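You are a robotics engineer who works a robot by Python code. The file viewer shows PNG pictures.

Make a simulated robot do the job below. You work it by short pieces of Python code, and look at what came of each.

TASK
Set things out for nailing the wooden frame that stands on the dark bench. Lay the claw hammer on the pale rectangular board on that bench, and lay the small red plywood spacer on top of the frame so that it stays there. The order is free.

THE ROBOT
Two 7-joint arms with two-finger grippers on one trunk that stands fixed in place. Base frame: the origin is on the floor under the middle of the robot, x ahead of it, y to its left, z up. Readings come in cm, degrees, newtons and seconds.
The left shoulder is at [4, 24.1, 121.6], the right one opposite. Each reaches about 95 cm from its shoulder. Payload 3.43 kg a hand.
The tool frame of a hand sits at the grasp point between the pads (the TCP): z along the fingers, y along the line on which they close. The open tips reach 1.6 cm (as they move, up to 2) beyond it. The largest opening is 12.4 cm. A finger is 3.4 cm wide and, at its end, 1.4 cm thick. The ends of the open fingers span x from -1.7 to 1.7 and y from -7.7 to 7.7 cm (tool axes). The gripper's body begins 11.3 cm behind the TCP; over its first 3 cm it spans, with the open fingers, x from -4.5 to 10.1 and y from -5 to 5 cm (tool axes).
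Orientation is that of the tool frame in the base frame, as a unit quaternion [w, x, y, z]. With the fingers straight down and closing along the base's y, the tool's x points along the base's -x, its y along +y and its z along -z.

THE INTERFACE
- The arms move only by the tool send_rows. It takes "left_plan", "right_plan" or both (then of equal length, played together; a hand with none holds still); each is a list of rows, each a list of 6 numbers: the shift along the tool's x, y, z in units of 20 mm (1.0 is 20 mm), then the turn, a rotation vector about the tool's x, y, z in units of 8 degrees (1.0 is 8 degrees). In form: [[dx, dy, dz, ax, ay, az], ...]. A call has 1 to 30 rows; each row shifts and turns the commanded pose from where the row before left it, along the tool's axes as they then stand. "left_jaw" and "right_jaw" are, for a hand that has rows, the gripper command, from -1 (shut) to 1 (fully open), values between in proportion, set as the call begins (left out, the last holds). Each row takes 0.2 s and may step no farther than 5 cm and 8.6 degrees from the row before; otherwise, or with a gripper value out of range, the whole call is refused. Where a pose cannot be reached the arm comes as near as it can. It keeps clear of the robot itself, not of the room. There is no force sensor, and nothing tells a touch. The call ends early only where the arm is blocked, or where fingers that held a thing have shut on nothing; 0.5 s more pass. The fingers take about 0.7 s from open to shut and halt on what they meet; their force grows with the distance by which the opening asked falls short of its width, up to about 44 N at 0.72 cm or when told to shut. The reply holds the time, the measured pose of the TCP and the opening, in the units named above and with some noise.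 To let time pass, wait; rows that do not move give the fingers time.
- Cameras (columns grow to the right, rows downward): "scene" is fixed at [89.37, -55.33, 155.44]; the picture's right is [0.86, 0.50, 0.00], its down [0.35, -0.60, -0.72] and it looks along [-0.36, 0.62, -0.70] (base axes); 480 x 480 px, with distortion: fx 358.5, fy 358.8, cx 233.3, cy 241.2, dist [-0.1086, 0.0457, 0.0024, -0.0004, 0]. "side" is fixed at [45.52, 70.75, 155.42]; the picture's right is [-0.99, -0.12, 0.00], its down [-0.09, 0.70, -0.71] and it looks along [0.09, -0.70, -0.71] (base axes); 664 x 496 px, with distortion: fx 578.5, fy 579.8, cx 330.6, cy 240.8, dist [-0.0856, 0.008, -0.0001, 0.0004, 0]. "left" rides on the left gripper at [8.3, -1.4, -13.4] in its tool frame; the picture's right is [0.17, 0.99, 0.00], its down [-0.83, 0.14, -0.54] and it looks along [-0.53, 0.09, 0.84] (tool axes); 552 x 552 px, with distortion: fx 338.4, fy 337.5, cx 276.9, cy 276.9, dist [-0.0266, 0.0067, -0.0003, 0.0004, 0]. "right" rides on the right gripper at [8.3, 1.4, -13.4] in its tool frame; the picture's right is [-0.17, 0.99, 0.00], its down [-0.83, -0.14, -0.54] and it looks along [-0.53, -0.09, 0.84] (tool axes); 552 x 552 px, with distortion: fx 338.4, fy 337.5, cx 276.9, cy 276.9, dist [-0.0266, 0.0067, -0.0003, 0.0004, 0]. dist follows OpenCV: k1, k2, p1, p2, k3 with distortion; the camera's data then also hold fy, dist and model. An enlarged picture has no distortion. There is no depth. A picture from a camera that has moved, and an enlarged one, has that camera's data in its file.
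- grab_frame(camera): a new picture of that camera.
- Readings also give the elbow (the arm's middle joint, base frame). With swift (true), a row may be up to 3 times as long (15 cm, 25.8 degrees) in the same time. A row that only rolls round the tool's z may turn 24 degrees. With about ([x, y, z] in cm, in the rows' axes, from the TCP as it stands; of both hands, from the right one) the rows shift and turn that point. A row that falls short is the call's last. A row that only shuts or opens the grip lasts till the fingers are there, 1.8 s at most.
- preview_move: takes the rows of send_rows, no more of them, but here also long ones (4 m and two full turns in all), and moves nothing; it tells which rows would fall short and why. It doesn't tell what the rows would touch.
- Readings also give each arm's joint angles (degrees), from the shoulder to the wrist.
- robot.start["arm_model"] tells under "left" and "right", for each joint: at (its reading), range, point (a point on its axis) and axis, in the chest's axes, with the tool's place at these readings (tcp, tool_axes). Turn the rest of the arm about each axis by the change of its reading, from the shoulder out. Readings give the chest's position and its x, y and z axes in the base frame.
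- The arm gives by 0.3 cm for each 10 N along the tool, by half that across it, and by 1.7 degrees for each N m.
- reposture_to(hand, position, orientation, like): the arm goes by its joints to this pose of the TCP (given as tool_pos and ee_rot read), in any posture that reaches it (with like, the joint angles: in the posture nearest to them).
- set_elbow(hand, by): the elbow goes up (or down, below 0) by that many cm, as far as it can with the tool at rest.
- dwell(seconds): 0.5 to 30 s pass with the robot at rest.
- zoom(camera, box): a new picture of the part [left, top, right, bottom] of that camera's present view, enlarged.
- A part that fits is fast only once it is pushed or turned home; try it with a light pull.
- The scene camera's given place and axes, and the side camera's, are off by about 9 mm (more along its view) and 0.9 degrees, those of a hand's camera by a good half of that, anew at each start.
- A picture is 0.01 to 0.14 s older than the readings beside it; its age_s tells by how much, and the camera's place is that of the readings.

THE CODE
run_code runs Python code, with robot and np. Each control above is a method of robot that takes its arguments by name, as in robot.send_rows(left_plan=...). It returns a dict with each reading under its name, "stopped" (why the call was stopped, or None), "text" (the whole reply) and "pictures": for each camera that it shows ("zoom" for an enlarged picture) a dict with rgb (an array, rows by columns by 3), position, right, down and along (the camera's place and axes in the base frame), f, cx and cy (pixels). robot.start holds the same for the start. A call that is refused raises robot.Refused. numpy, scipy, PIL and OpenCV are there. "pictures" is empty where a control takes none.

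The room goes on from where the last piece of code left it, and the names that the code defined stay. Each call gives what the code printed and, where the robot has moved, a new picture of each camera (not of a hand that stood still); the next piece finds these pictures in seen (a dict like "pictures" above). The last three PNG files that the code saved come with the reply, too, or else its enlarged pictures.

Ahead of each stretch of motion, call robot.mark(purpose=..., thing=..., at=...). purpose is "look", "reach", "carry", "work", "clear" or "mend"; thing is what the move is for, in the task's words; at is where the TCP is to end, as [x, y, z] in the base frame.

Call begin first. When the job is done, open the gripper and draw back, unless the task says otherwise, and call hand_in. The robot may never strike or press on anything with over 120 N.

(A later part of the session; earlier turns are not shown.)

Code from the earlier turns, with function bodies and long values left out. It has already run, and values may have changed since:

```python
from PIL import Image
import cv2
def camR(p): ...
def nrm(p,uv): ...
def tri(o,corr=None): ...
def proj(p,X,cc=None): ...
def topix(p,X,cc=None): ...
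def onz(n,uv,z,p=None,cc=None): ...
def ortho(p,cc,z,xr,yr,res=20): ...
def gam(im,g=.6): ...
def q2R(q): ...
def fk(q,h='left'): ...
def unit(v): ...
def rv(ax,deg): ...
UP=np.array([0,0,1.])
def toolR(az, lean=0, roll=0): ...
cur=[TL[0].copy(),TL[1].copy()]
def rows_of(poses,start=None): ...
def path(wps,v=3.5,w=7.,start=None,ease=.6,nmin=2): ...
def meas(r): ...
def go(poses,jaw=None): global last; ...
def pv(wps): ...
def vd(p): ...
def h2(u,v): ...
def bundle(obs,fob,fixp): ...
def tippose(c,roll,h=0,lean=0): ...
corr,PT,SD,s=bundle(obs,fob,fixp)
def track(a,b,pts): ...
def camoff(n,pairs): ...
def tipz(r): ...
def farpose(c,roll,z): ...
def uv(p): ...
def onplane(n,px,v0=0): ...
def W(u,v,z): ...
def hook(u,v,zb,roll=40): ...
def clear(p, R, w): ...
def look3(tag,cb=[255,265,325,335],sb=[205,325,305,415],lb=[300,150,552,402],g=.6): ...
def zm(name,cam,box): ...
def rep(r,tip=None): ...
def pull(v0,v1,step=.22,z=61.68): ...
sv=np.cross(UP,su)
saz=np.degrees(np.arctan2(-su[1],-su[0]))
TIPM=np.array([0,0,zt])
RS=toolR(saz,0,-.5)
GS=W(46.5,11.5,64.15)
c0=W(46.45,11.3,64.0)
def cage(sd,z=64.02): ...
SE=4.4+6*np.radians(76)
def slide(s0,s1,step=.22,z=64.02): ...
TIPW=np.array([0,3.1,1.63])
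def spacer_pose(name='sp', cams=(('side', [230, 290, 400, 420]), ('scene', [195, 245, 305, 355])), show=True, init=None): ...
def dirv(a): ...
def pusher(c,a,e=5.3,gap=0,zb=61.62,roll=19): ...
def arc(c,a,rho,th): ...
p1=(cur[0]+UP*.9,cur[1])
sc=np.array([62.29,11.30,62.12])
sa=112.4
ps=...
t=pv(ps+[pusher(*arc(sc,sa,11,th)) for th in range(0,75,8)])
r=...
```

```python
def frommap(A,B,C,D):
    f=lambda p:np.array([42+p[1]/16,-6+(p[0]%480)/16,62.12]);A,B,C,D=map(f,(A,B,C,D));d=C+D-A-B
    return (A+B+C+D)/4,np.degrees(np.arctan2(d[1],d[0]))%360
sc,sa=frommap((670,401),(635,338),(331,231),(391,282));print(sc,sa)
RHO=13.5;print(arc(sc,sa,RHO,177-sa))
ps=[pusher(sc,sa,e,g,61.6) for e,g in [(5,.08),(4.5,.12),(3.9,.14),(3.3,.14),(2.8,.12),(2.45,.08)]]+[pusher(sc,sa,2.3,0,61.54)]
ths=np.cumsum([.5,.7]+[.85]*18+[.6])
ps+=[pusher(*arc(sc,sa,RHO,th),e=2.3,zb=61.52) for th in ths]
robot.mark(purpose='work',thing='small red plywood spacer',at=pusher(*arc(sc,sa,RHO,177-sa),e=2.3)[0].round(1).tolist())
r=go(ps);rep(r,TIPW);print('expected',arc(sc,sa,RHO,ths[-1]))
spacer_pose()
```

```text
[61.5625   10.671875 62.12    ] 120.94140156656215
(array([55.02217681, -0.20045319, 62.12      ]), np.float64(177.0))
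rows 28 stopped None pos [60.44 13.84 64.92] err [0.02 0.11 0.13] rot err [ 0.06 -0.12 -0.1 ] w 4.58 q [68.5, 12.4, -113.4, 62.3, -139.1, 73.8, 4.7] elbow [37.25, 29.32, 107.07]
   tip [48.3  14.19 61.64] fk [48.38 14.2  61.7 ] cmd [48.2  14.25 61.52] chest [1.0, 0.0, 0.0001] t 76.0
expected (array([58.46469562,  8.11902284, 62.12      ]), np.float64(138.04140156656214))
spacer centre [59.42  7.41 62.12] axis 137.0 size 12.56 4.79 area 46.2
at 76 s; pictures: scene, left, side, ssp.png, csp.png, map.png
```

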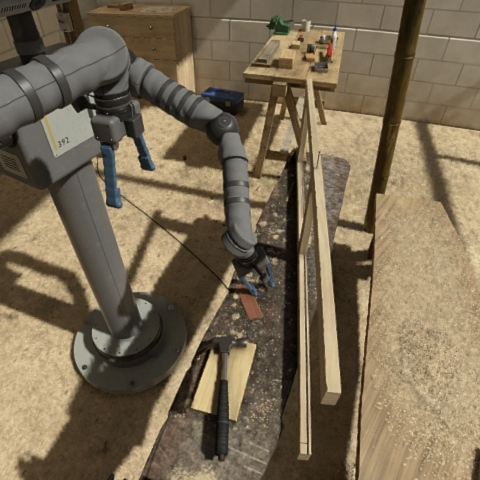

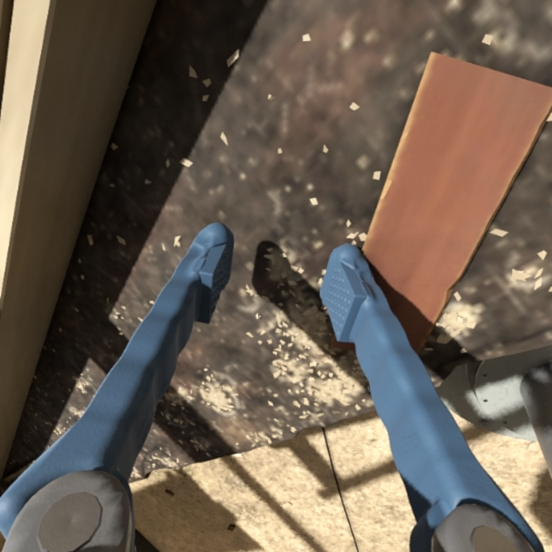

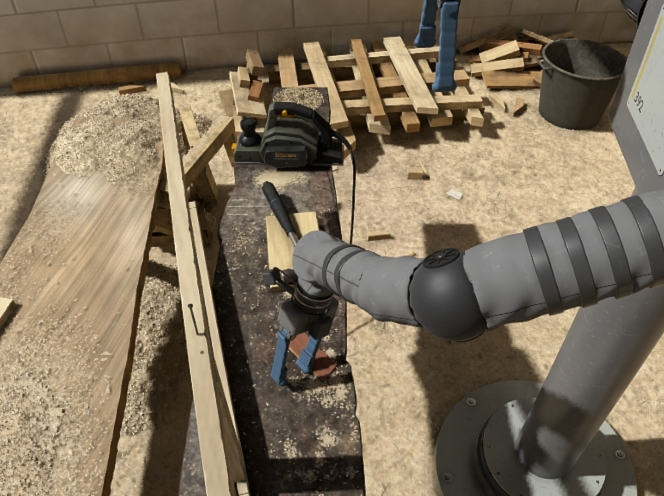

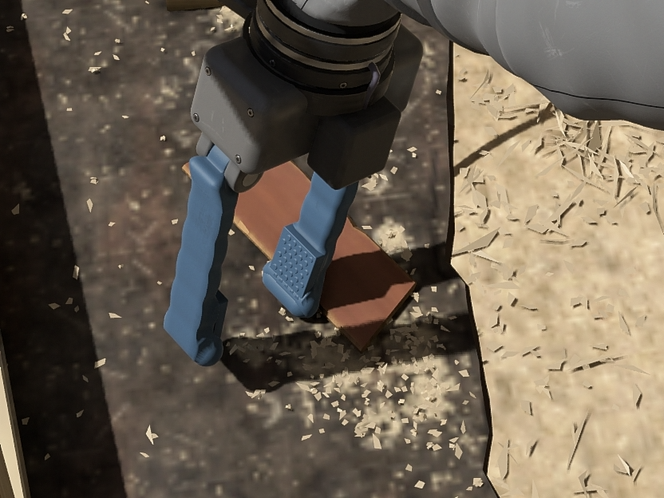

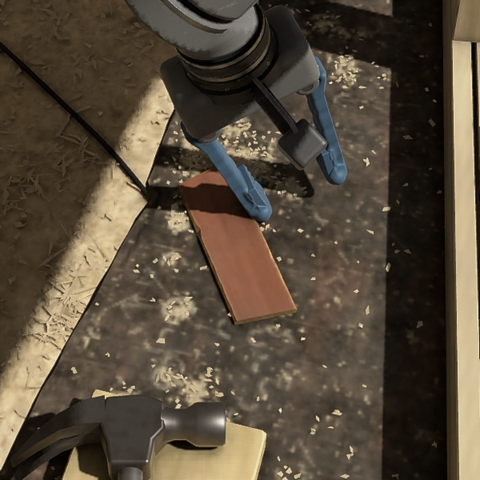

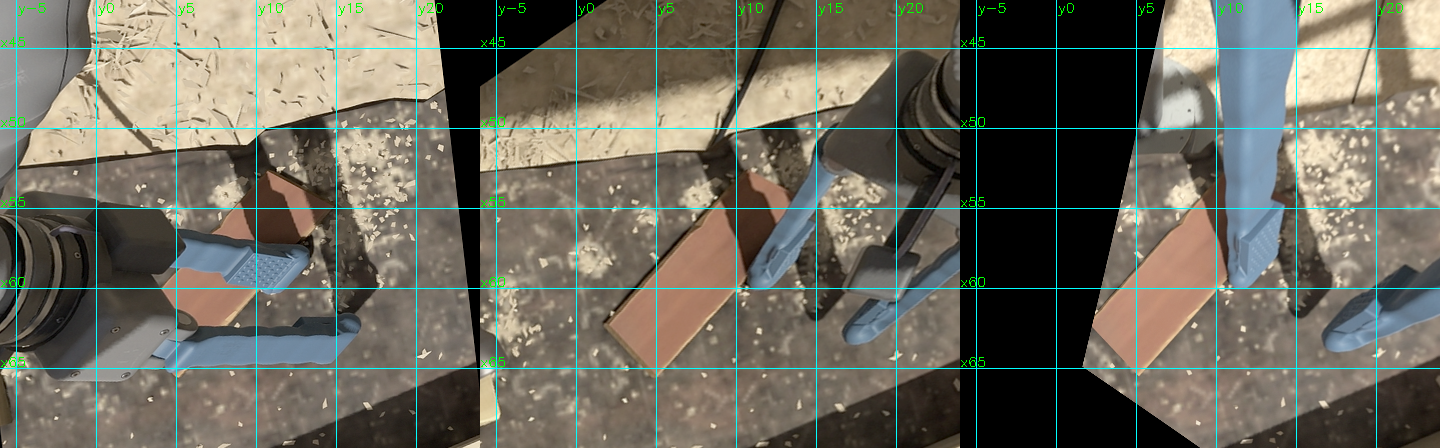

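```python
scm,sam=frommap((657,374),(607,323),(269,170),(333,203));print(scm,sam)
sc,sa=arc(sc,sa,RHO,ths[-1]);RHO=16;print(arc(scm,sam,RHO,37))
def pusharc(t0,t1,step=.85):
    n=int(round((t1-t0)/step))+1
    wt=np.minimum(1,np.minimum(np.arange(n)+1.5,n-np.arange(n)+1)/3);vs=t0+np.cumsum(wt)/wt.sum()*(t1-t0)
    return rep(go([pusher(*arc(sc,sa,RHO,th),e=2.3,zb=61.52) for th in vs]),TIPW)
t=pv([pusher(*arc(sc,sa,RHO,th),e=2.3) for th in range(0,40,4)])
if 'every row is in reach' in t['text']:
    robot.mark(purpose='work',thing='small red plywood spacer',at=pusher(*arc(sc,sa,RHO,37),e=2.3)[0].round(1).tolist())
    a=pusharc(0,22);print('expected',arc(scm,sam,RHO,22))
    spacer_pose()
```

```text
[58.71875  8.15625 62.12   ] 137.39360696728482
(array([54.57163082, -1.11197644, 62.12      ]), np.float64(174.39360696728482))
every row is in reach
rows 27 stopped None pos [55.    8.94 64.88] err [-0.03  0.12  0.09] rot err [ 0.29  0.04 -0.11] w 4.58 q [66.8, 6.1, -112.3, 62.2, -140.6, 86.3, 24.8] elbow [37.17, 25.22, 106.13]
   tip [45.14 20.55 61.6 ] fk [45.17 20.51 61.55] cmd [45.   20.57 61.52] chest [1.0, 0.0, 0.0] t 81.6
expected (array([55.51877057,  2.95605788, 62.12      ]), np.float64(159.39360696728482))
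spacer centre [58.55  8.01 62.12] axis 139.4 size 14.36 4.77 area 56.6
at 82 s; pictures: scene, left, side, ssp.png, csp.png, map.png
```

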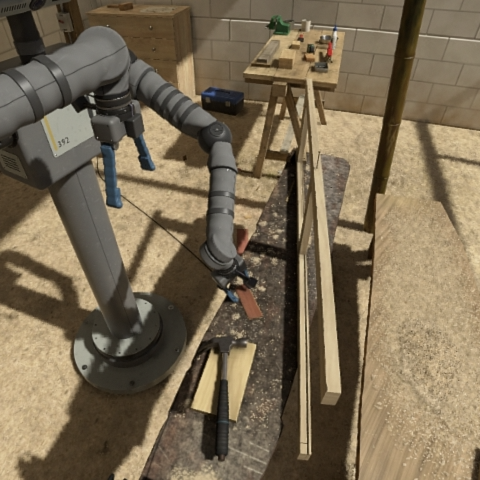

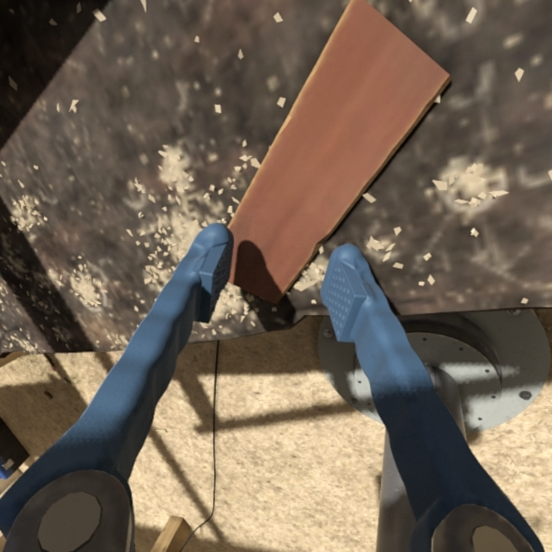

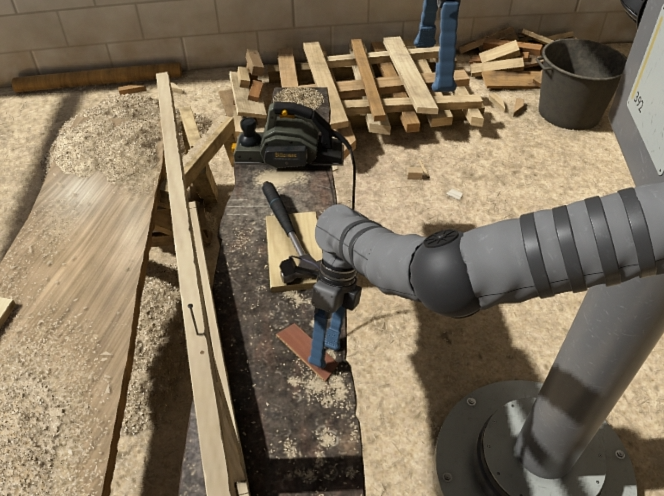

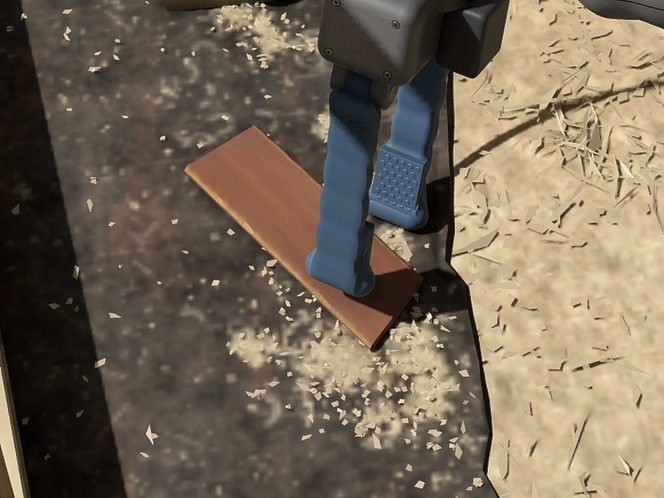

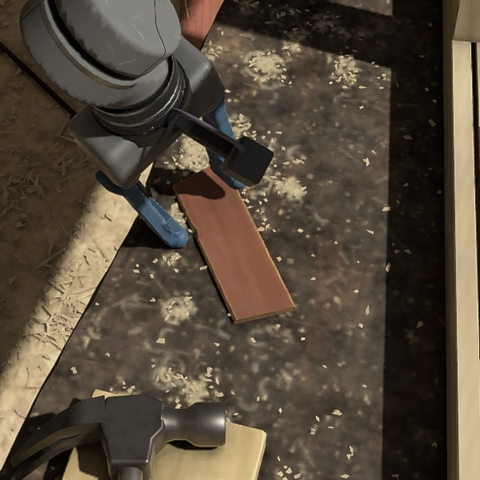

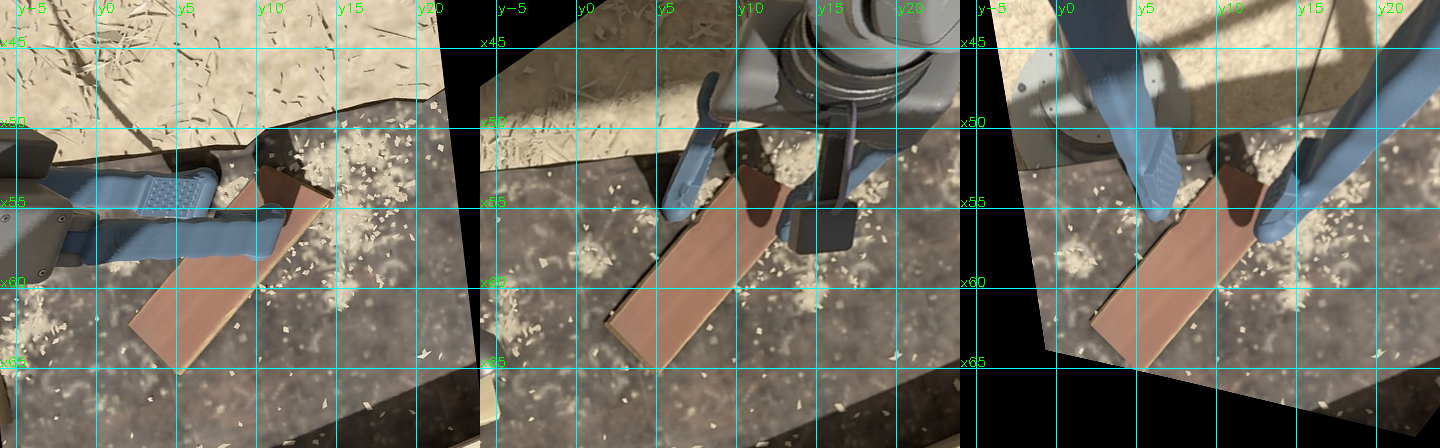

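```python
sc,sa=frommap((179,374),(128,325),(261,165),(331,199));print(sc,sa)
RHO=19;TH=170-sa;print(arc(sc,sa,RHO,TH));E=1.8;RO=21
def pa(th,zb): return pusher(*arc(sc,sa,RHO,th),e=E,zb=zb,roll=RO)
p1=(cur[0]+UP*1.0,cur[1])
ps=[p1]+path([pusher(sc,sa+10,2,-4,63.3,20),pusher(sc,sa,E,0,63.1,RO),pusher(sc,sa,E,.7,62.5,RO)],v=1.8,start=p1)+[pusher(sc,sa,E,.7,z,RO) for z in (62.05,61.8,61.7)]
t=pv(ps+[pa(th,61.6) for th in np.linspace(0,TH,8)])
if 'every row is in reach' in t['text']:
    robot.mark(purpose='mend',thing='small red plywood spacer',at=ps[-1][0].round(1).tolist())
    r=go(ps);rep(r,TIPW)
    robot.mark(purpose='work',thing='small red plywood spacer',at=pa(TH,61.6)[0].round(1).tolist())
    ths=np.cumsum([.55,.6,.65]+[.7]*6+[.5])
    r=go([pusher(sc,sa,E,g,z,RO) for g,z in [(.62,61.66),(.5,61.62),(.35,61.58),(.18,61.56),(0,61.56)]]+[pa(th,61.56 if i<8 else 61.6) for i,th in enumerate(ths)]);rep(r,TIPW)
    print('expected',arc(sc,sa,RHO,ths[-1]));spacer_pose()
```

```text
[58.609375  8.046875 62.12    ] 139.6106493186606
(array([54.36954409, -0.9653982 , 62.12      ]), np.float64(170.0))
every row is in reach
rows 10 stopped None pos [60.99 13.98 65.16] err [-0.19  0.13  0.11] rot err [-0.01  0.06  0.32] w 4.68 q [68.7, 10.7, -114.4, 60.3, -139.7, 75.0, 6.4] elbow [37.79, 27.95, 107.39]
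   tip [48.18 13.52 61.81] fk [48.17 13.57 61.76] cmd [48.   13.39 61.7 ] chest [1.0, 0.0, 0.0] t 83.8
rows 15 stopped None pos [58.82 11.59 65.35] err [ 0.   -0.22  0.4 ] rot err [-0.01  0.07 -0.28] w 4.55 q [68.7, 8.6, -114.5, 62.1, -140.7, 79.8, 13.3] elbow [37.75, 26.94, 106.82]
   tip [46.6  16.32 62.  ] fk [46.69 16.36 62.01] cmd [46.79 16.23 61.6 ] chest [1.0, 0.0001, 0.0002] t 87.3
expected (array([57.3086886 ,  6.32951217, 62.12      ]), np.float64(146.1106493186606))
spacer centre [58.84  5.5  62.12] axis 145.0 size 11.13 4.58 area 40.8
at 87 s; pictures: scene, left, side, ssp.png, csp.png, map.png
```

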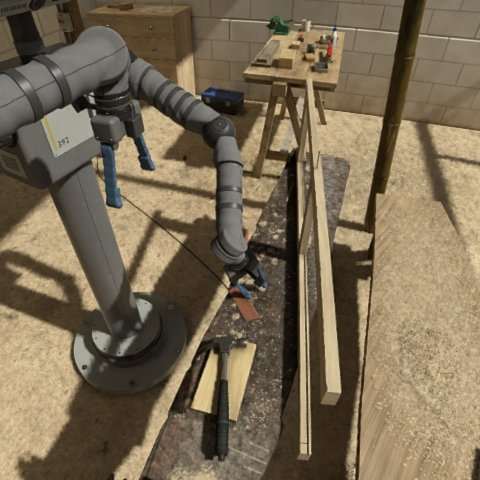

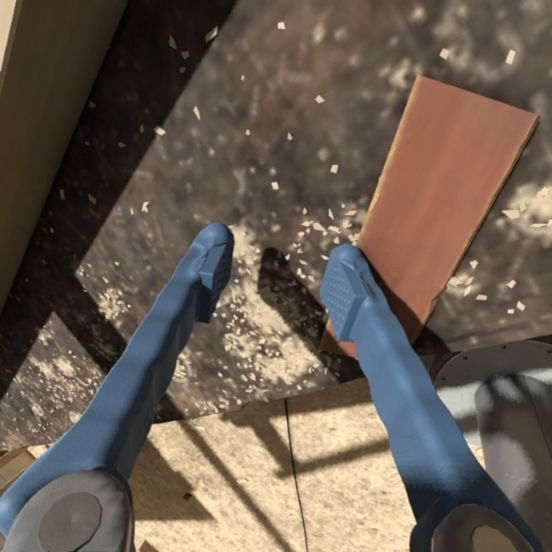

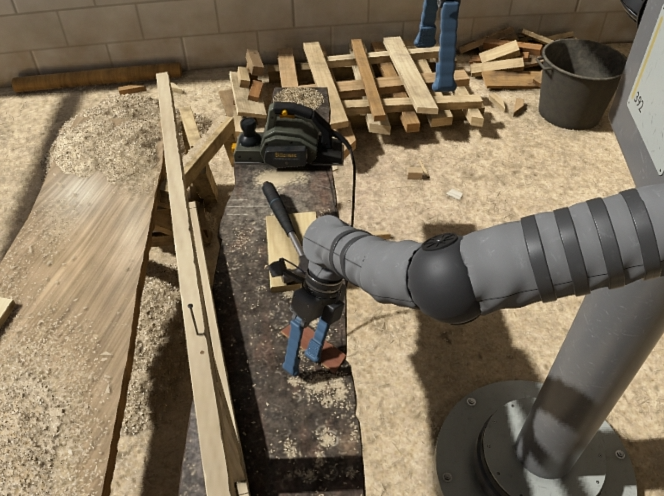

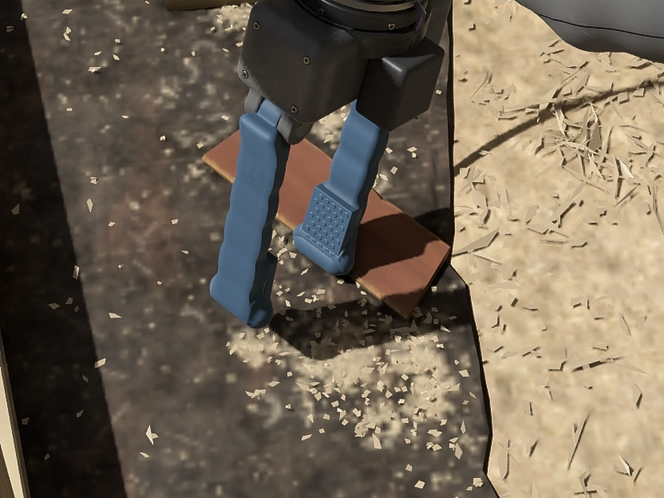

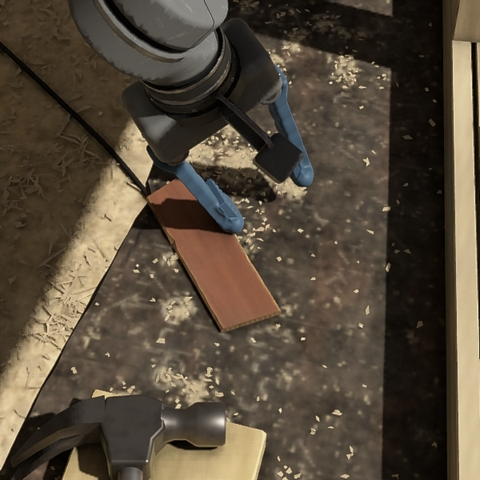

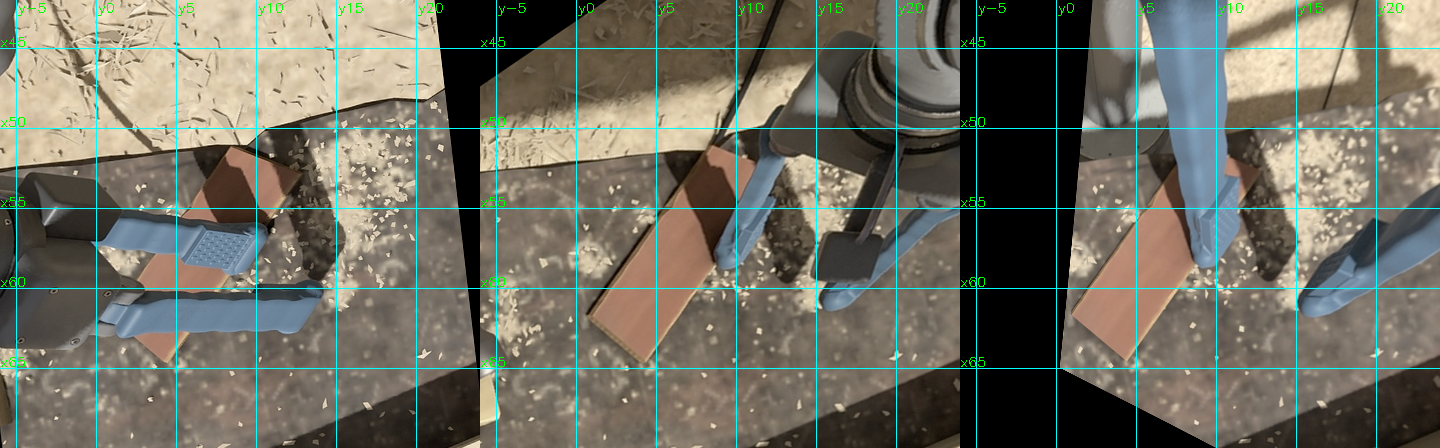

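```python
sc,sa=frommap((646,360),(591,313),(231,147),(301,174));print(sc,sa)
RHO=19.5;TH=170-sa;print(arc(sc,sa,RHO,TH))
robot.mark(purpose='mend',thing='small red plywood spacer',at=pa(0,61.7)[0].round(1).tolist())
r=go([pusher(sc,sa,E,g,z,RO) for g,z in [(-.3,62.0),(.05,62.15),(.4,62.0),(.45,61.8),(.45,61.68)]]);a=rep(r,TIPW)
zc=61.68+np.clip(61.75-a[2],-.08,.05);print(zc)
robot.mark(purpose='work',thing='small red plywood spacer',at=pa(TH,61.7)[0].round(1).tolist())
ths=np.cumsum([.55,.6,.65]+[.7]*7+[.5])
r=go([pusher(sc,sa,E,g,zc,RO) for g in [.36,.22,.05]]+[pa(th,zc) for th in ths]);a=rep(r,TIPW)
print('expected',arc(sc,sa,RHO,ths[-1]));spacer_pose()
```

```text
[57.53125   6.640625 62.12    ] 144.0792323062615
(array([54.11916525, -1.41322116, 62.12      ]), np.float64(170.0))
rows 5 stopped None pos [59.37 12.41 65.08] err [-0.13 -0.02  0.05] rot err [0.02 0.23 0.19] w 4.63 q [68.5, 9.1, -114.5, 61.3, -140.4, 78.4, 11.5] elbow [37.71, 27.43, 107.03]
   tip [47.21 15.54 61.73] fk [47.16 15.61 61.74] cmd [47.17 15.41 61.68] chest [1.0, 0.0, 0.0] t 88.6
61.69337247486059
rows 14 stopped None pos [57.28 10.13 65.43] err [ 0.05 -0.03  0.38] rot err [ 0.04 -0.1  -0.04] w 4.57 q [68.4, 6.8, -114.4, 62.3, -141.2, 83.1, 18.6] elbow [37.65, 25.54, 106.85]
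   tip [45.67 18.17 62.07] fk [45.71 18.08 62.07] cmd [45.72 18.2  61.69] chest [1.0, 0.0, 0.0002] t 91.7
expected (array([56.22196162,  4.57119668, 62.12      ]), np.float64(151.2792323062615))
spacer centre [57.38  6.54 62.12] axis 144.2 size 14.7 4.78 area 53.2
at 92 s; pictures: scene, left, side, ssp.png, csp.png, map.png
```

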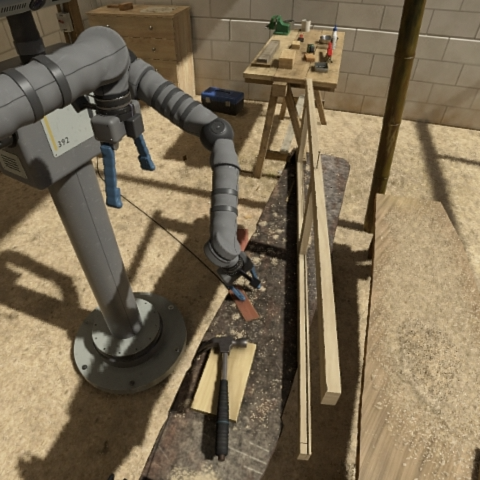

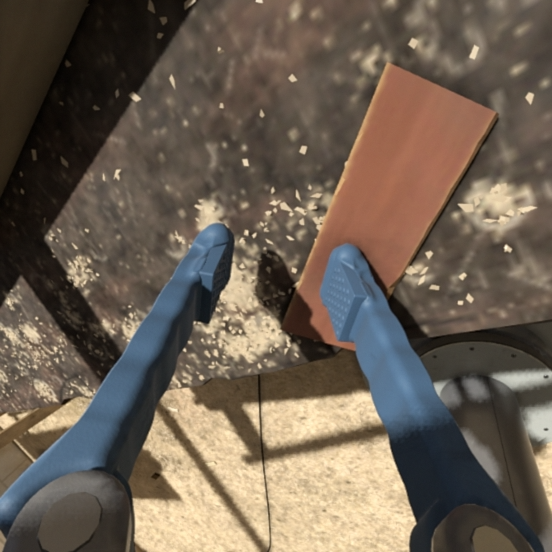

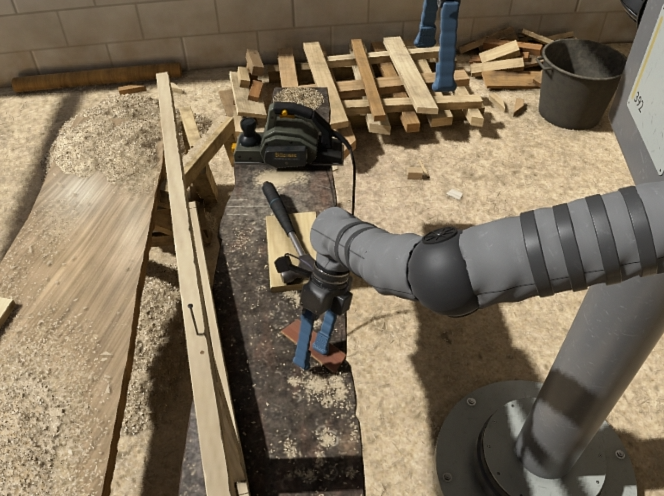

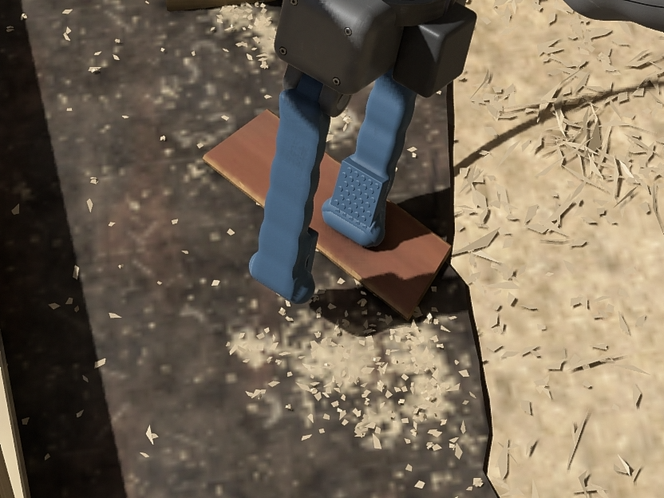

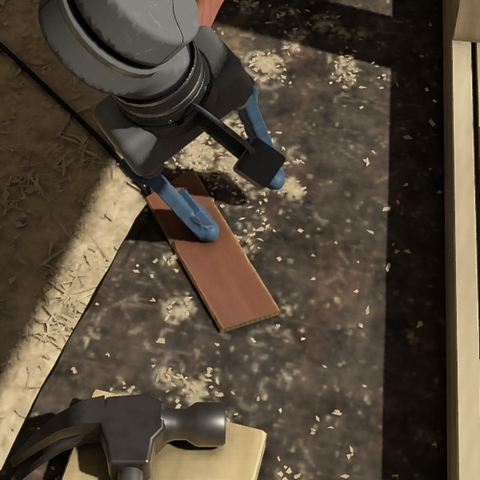

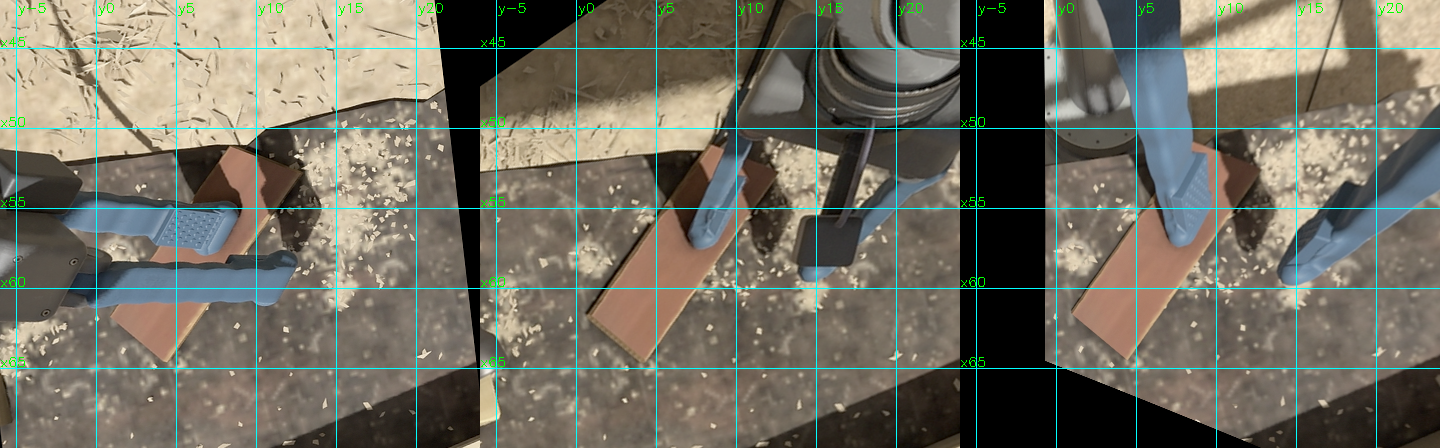

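```python
sc,sa=frommap((646,360),(591,313),(231,146),(301,173));print(sc,sa)
TIPS=np.array([-1.05,3.1,1.63])
PV=sc+dirv(sa)*6.8
def pv2(th,gap=0,zb=61.62):
    a=sa+th;R=toolR(a-180,13+th*.12,8);p=PV-dirv(a)*12.0+dirv(a+90)*(2.23+.72+gap);p[2]=zb+.72
    return (p-R@TIPS,R)
p1=(cur[0]+UP*1.0,cur[1])
ps=[p1]+path([pv2(0,-.3,63.1),pv2(0,.45,62.5)],v=1.6,w=5,start=p1)+[pv2(0,.45,z) for z in (62.05,61.8,61.65)]
print([round(float((p+R@TIPS)[2]-.72),1) for p,R in ps],[clear(*pv2(th),4.6) for th in (0,20,40)])
t=pv(ps+[pv2(th) for th in np.linspace(0,42,8)])
if 'every row is in reach' in t['text']:
    robot.mark(purpose='mend',thing='small red plywood spacer',at=ps[-1][0].round(1).tolist())
    r=go(ps);a=rep(r,TIPS)
    robot.mark(purpose='work',thing='small red plywood spacer',at=pv2(39)[0].round(1).tolist())
    ths=np.cumsum([.9,1,1.1]+[1.2]*5+[.8])
    r=go([pv2(0,g) for g in [.36,.22,.05]]+[pv2(th) for th in ths]);a=rep(r,TIPS)
    print('expected',sa+ths[-1]);spacer_pose()
```

```text
[57.5       6.640625 62.12    ] 144.2333235092772
[62.7, 62.7, 62.8, 62.9, 63.0, 63.0, 63.1, 62.5, 62.0, 61.8, 61.7] [10.22, 7.34, 6.01]
every row is in reach
rows 11 stopped None pos [61.82  2.68 64.63] err [-0.09 -0.06  0.02] rot err [0.28 0.24 0.03] w 4.64 q [63.6, 6.8, -103.9, 55.8, -135.8, 62.9, 9.9] elbow [36.71, 25.25, 104.5]
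   tip [37.58 17.78 61.67] fk [37.7  17.85 61.63] cmd [37.59 17.67 61.65] chest [1.0, 0.0, 0.0] t 94.3
rows 12 stopped None pos [63.17  4.9  64.68] err [-0.1  -0.07  0.09] rot err [0.28 0.11 0.03] w 4.64 q [63.3, 7.6, -102.7, 54.2, -137.8, 63.7, 17.7] elbow [36.2, 26.03, 104.33]
   tip [38.63 15.46 61.7 ] fk [38.71 15.41 61.7 ] cmd [38.65 15.34 61.62] chest [1.0, 0.0, 0.0] t 97.1
expected 154.0333235092772
spacer centre [58.1   7.56 62.12] axis 155.2 size 14.37 4.62 area 58.3
at 97 s; pictures: scene, left, side, ssp.png, csp.png, map.png
```

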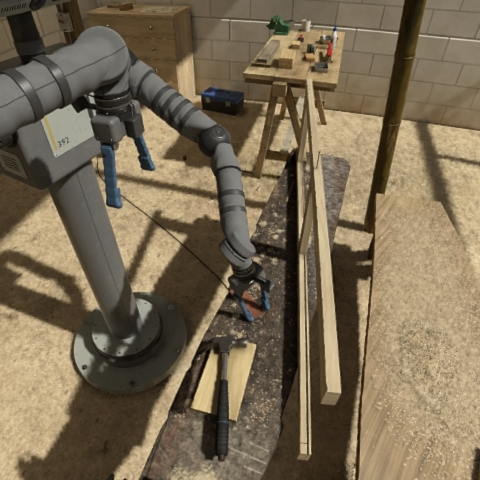

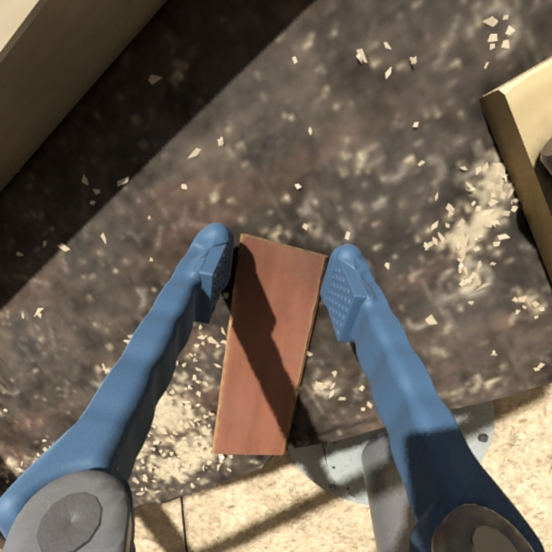

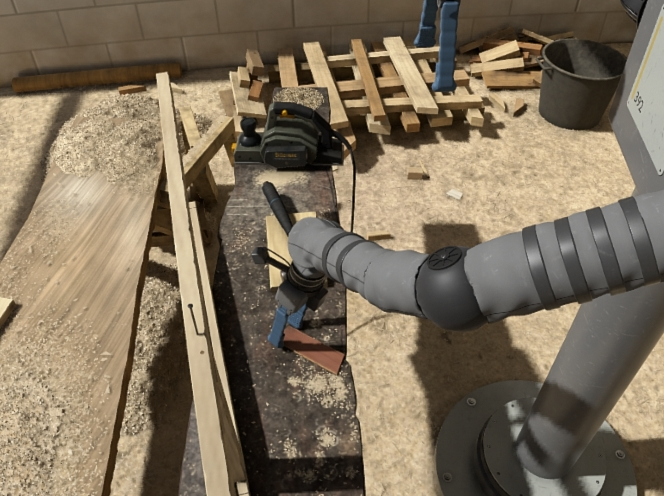

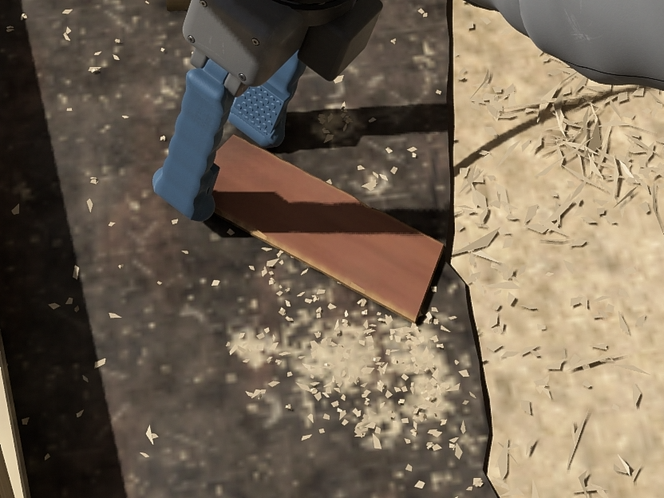

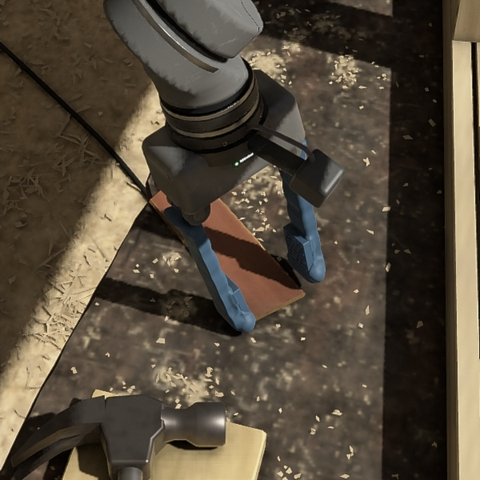

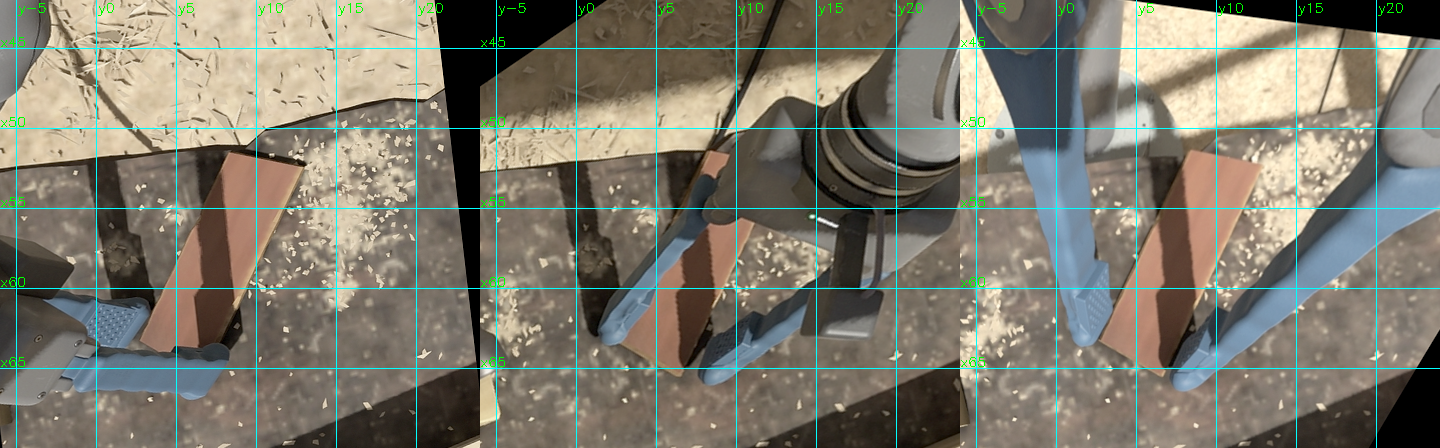

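```python
n=22;wt=np.minimum(1,np.minimum(np.arange(n)+1.2,n-np.arange(n)+1)/3);vs=9.8+np.cumsum(wt)/wt.sum()*(39-9.8)
r=go([pv2(th,zb=61.63) for th in vs]);a=rep(r,TIPS)
print('expected',sa+39);spacer_pose()
```

```text
rows 22 stopped None pos [64.45 11.16 64.72] err [-0.03 -0.02  0.08] rot err [ 0.1   0.39 -0.08] w 4.64 q [62.5, 10.3, -101.0, 53.8, -145.3, 69.8, 42.9] elbow [36.06, 27.64, 104.08]
   tip [42.84 10.78 61.71] fk [42.87 10.89 61.6 ] cmd [42.83 10.73 61.63] chest [1.0, 0.0, 0.0] t 102.0
expected 183.2333235092772
spacer centre [58.77 11.14 62.12] axis 180.4 size 14.38 4.89 area 63.7
at 102 s; pictures: scene, left, side, ssp.png, csp.png, map.png
```

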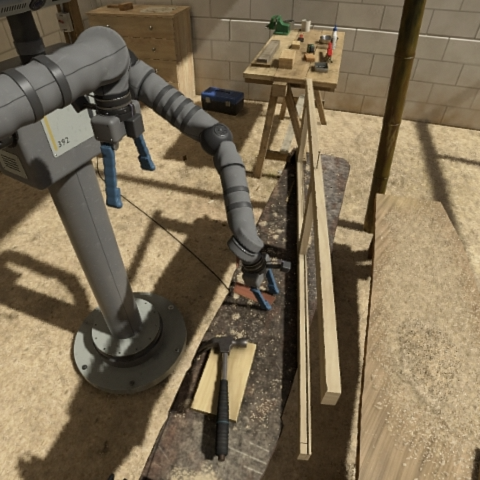

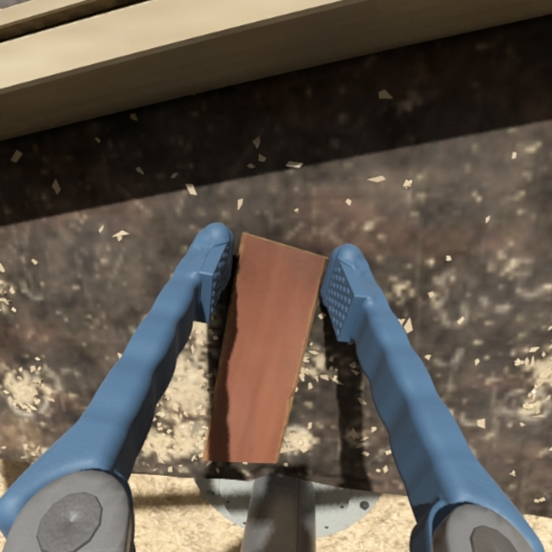

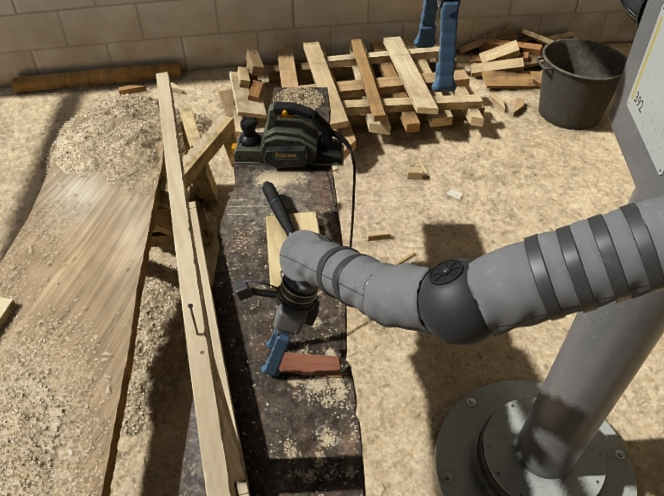

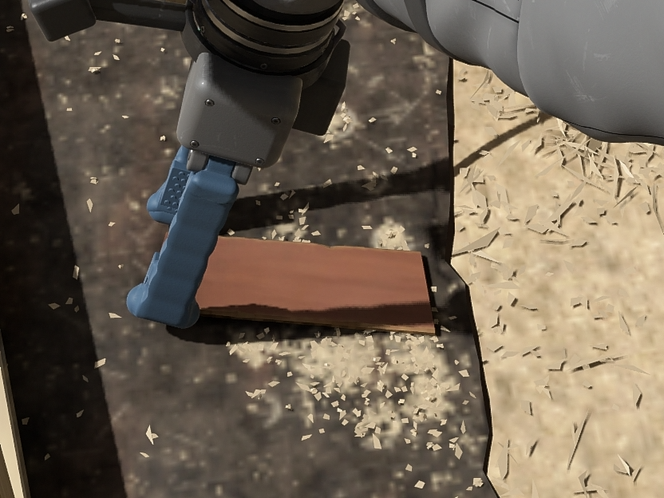

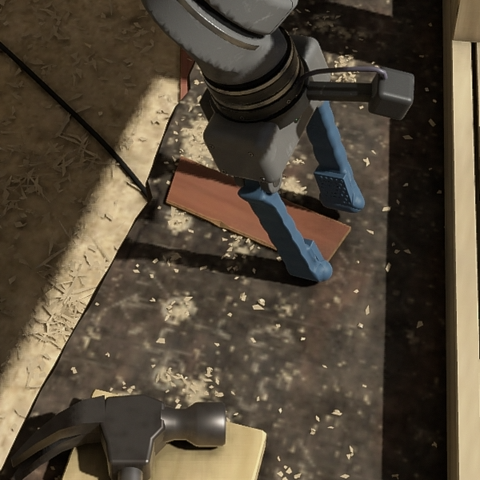

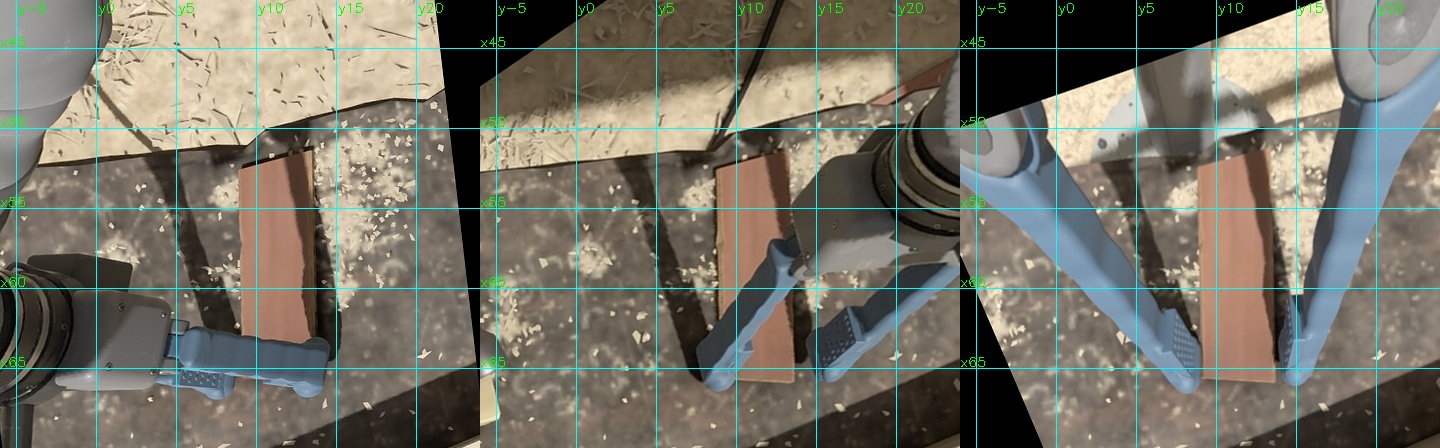

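```python
sc,sa=frommap((794,382),(1203,378),(239,169),(312,151));print(sc,sa)
EM=np.array([65.75,11.4,0]);TIPE=np.array([-1.05,0,1.42]);PA=181.5
def ep(d,zb=61.66,roll=0,lat=0):
    R=toolR(PA-180,20,roll);p=EM+dirv(PA)*(d-.72)+dirv(PA+90)*lat;p[2]=zb+.72;return (p-R@TIPE,R)
ps1=path([ep(-.6,62.35,5,.2)],v=.9)
ps2=[ep(-.6,62.1,2,.1),ep(-.6,61.95),ep(-.6,61.8),ep(-.55,61.7)]
print([clear(p,R,4.6) for p,R in ps1+ps2])
t=pv(ps1+ps2+[ep(3),ep(6)])
if 'every row is in reach' in t['text']:
    robot.mark(purpose='work',thing='small red plywood spacer',at=ep(6)[0].round(1).tolist())
    r=go(ps1);r=go(ps2,jaw=1.4);rep(r,TIPE)
    r=go([ep(d,61.6) for d in np.cumsum([.1,.15,.2]+[.24]*9+[.16])-.55]);rep(r,TIPE)
    spacer_pose()
```

```text
[58.875  11.3125 62.12  ] 180.78125766160863
[5.45, 4.57, 3.69, 3.11, 3.05, 3.0, 3.0, 3.05]
every row is in reach
rows 4 stopped None pos [67.45 11.08 64.85] err [-0.13 -0.02  0.09] rot err [0.18 0.33 0.13] w 4.64 q [61.7, 8.9, -97.9, 47.3, -142.7, 63.2, 39.0] elbow [36.16, 26.76, 103.79]
rows 4 stopped None pos [67.46 11.5  64.17] err [-0.06  0.05  0.06] rot err [0.26 0.31 0.29] w 1.45 q [60.1, 11.8, -94.9, 48.9, -140.2, 58.8, 38.2] elbow [35.34, 28.71, 103.22]
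   tip [44.65  6.92 61.76] fk [44.66  7.   61.75] cmd [44.57  6.87 61.7 ] chest [1.0, 0.0, 0.0] t 104.3
rows 13 stopped None pos [64.58 11.29 64.02] err [-0.17 -0.08  0.01] rot err [0.38 0.19 0.31] w 1.39 q [59.8, 15.8, -96.6, 58.6, -145.0, 61.0, 45.0] elbow [35.34, 31.21, 103.32]
   tip [45.57  9.65 61.61] fk [45.58  9.6  61.6 ] cmd [45.57  9.46 61.6 ] chest [1.0, 0.0, 0.0] t 107.4
spacer centre [56.52 10.92 62.12] axis 184.8 size 14.27 4.88 area 60.5
at 107 s; pictures: scene, left, side, ssp.png, csp.png, map.png
```

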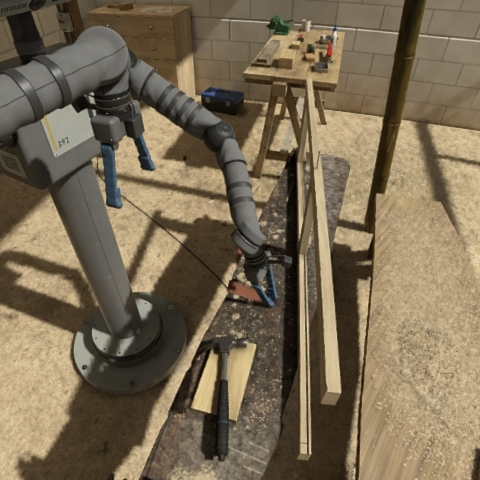

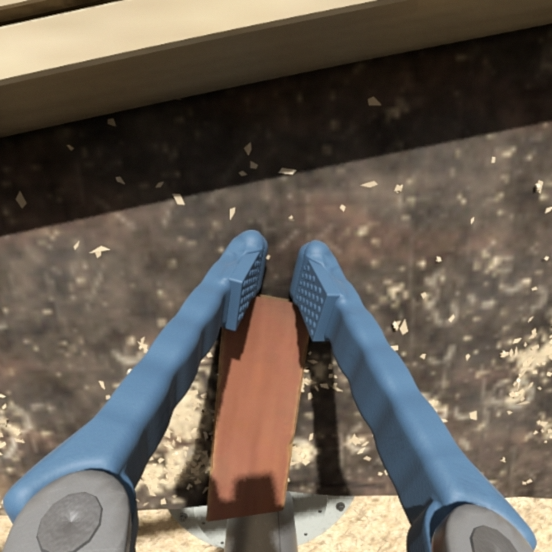

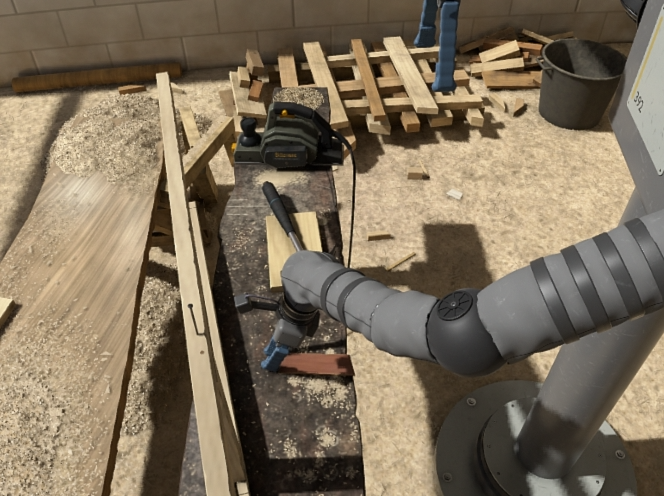

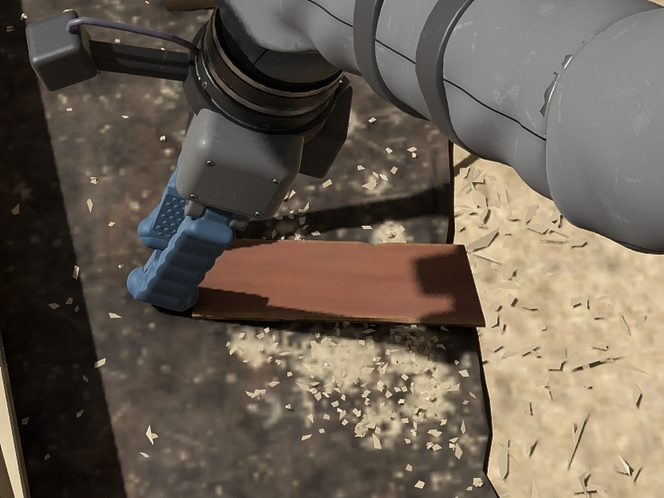

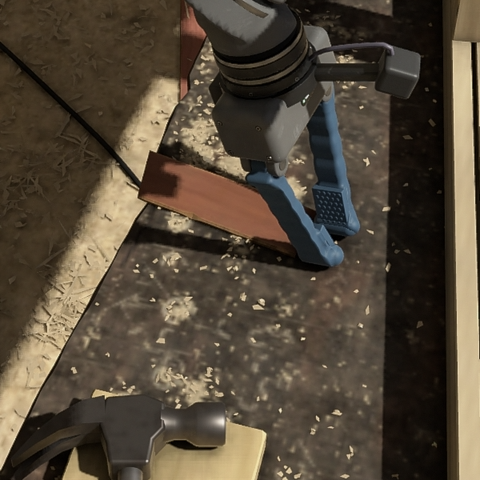

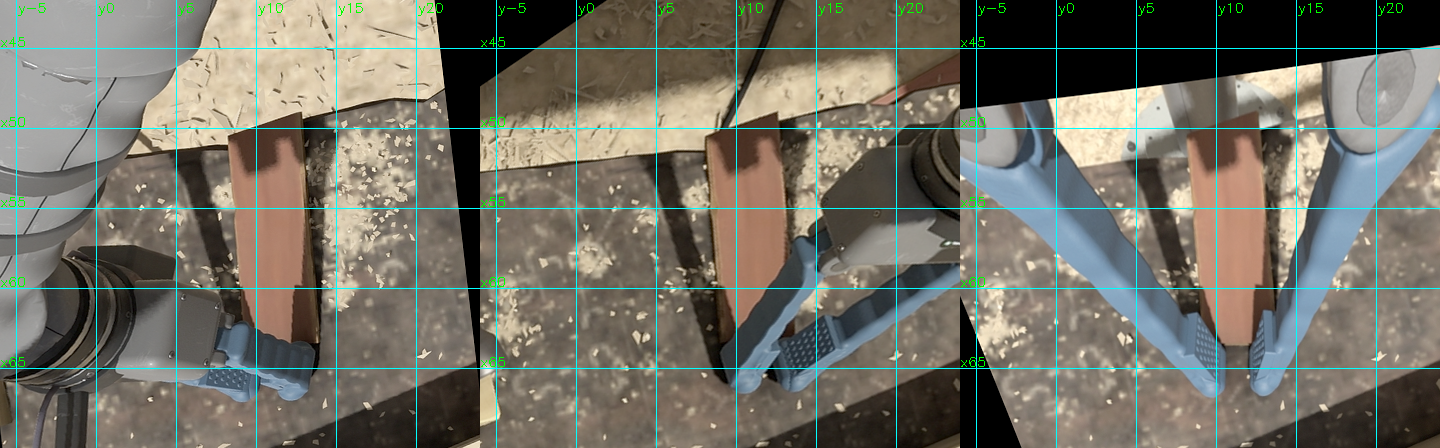

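```python
p0=cur[0].copy();RE=cur[1].copy()
n=17;wt=np.minimum(1,np.minimum(np.arange(n)+1.2,n-np.arange(n)+.5)/3);ds=np.cumsum(wt)/wt.sum()*3.8
r=go([(p0+dirv(184.5)*d+UP*.06,RE) for d in ds]);rep(r,TIPE)
spacer_pose()
```

```text
rows 17 stopped None pos [60.87 11.26 64.12] err [-0.09  0.18  0.05] rot err [0.38 0.19 0.31] w 1.39 q [59.3, 20.1, -98.5, 69.6, -151.0, 64.3, 52.1] elbow [34.32, 33.8, 103.06]
   tip [46.97 13.09 61.71] fk [46.95 13.19 61.54] cmd [46.75 13.07 61.66] chest [1.0, 0.0, 0.0] t 111.0
spacer centre [52.63 10.65 62.12] axis 185.9 size 14.23 4.92 area 61.0
at 111 s; pictures: scene, left, side, ssp.png, csp.png, map.png
```

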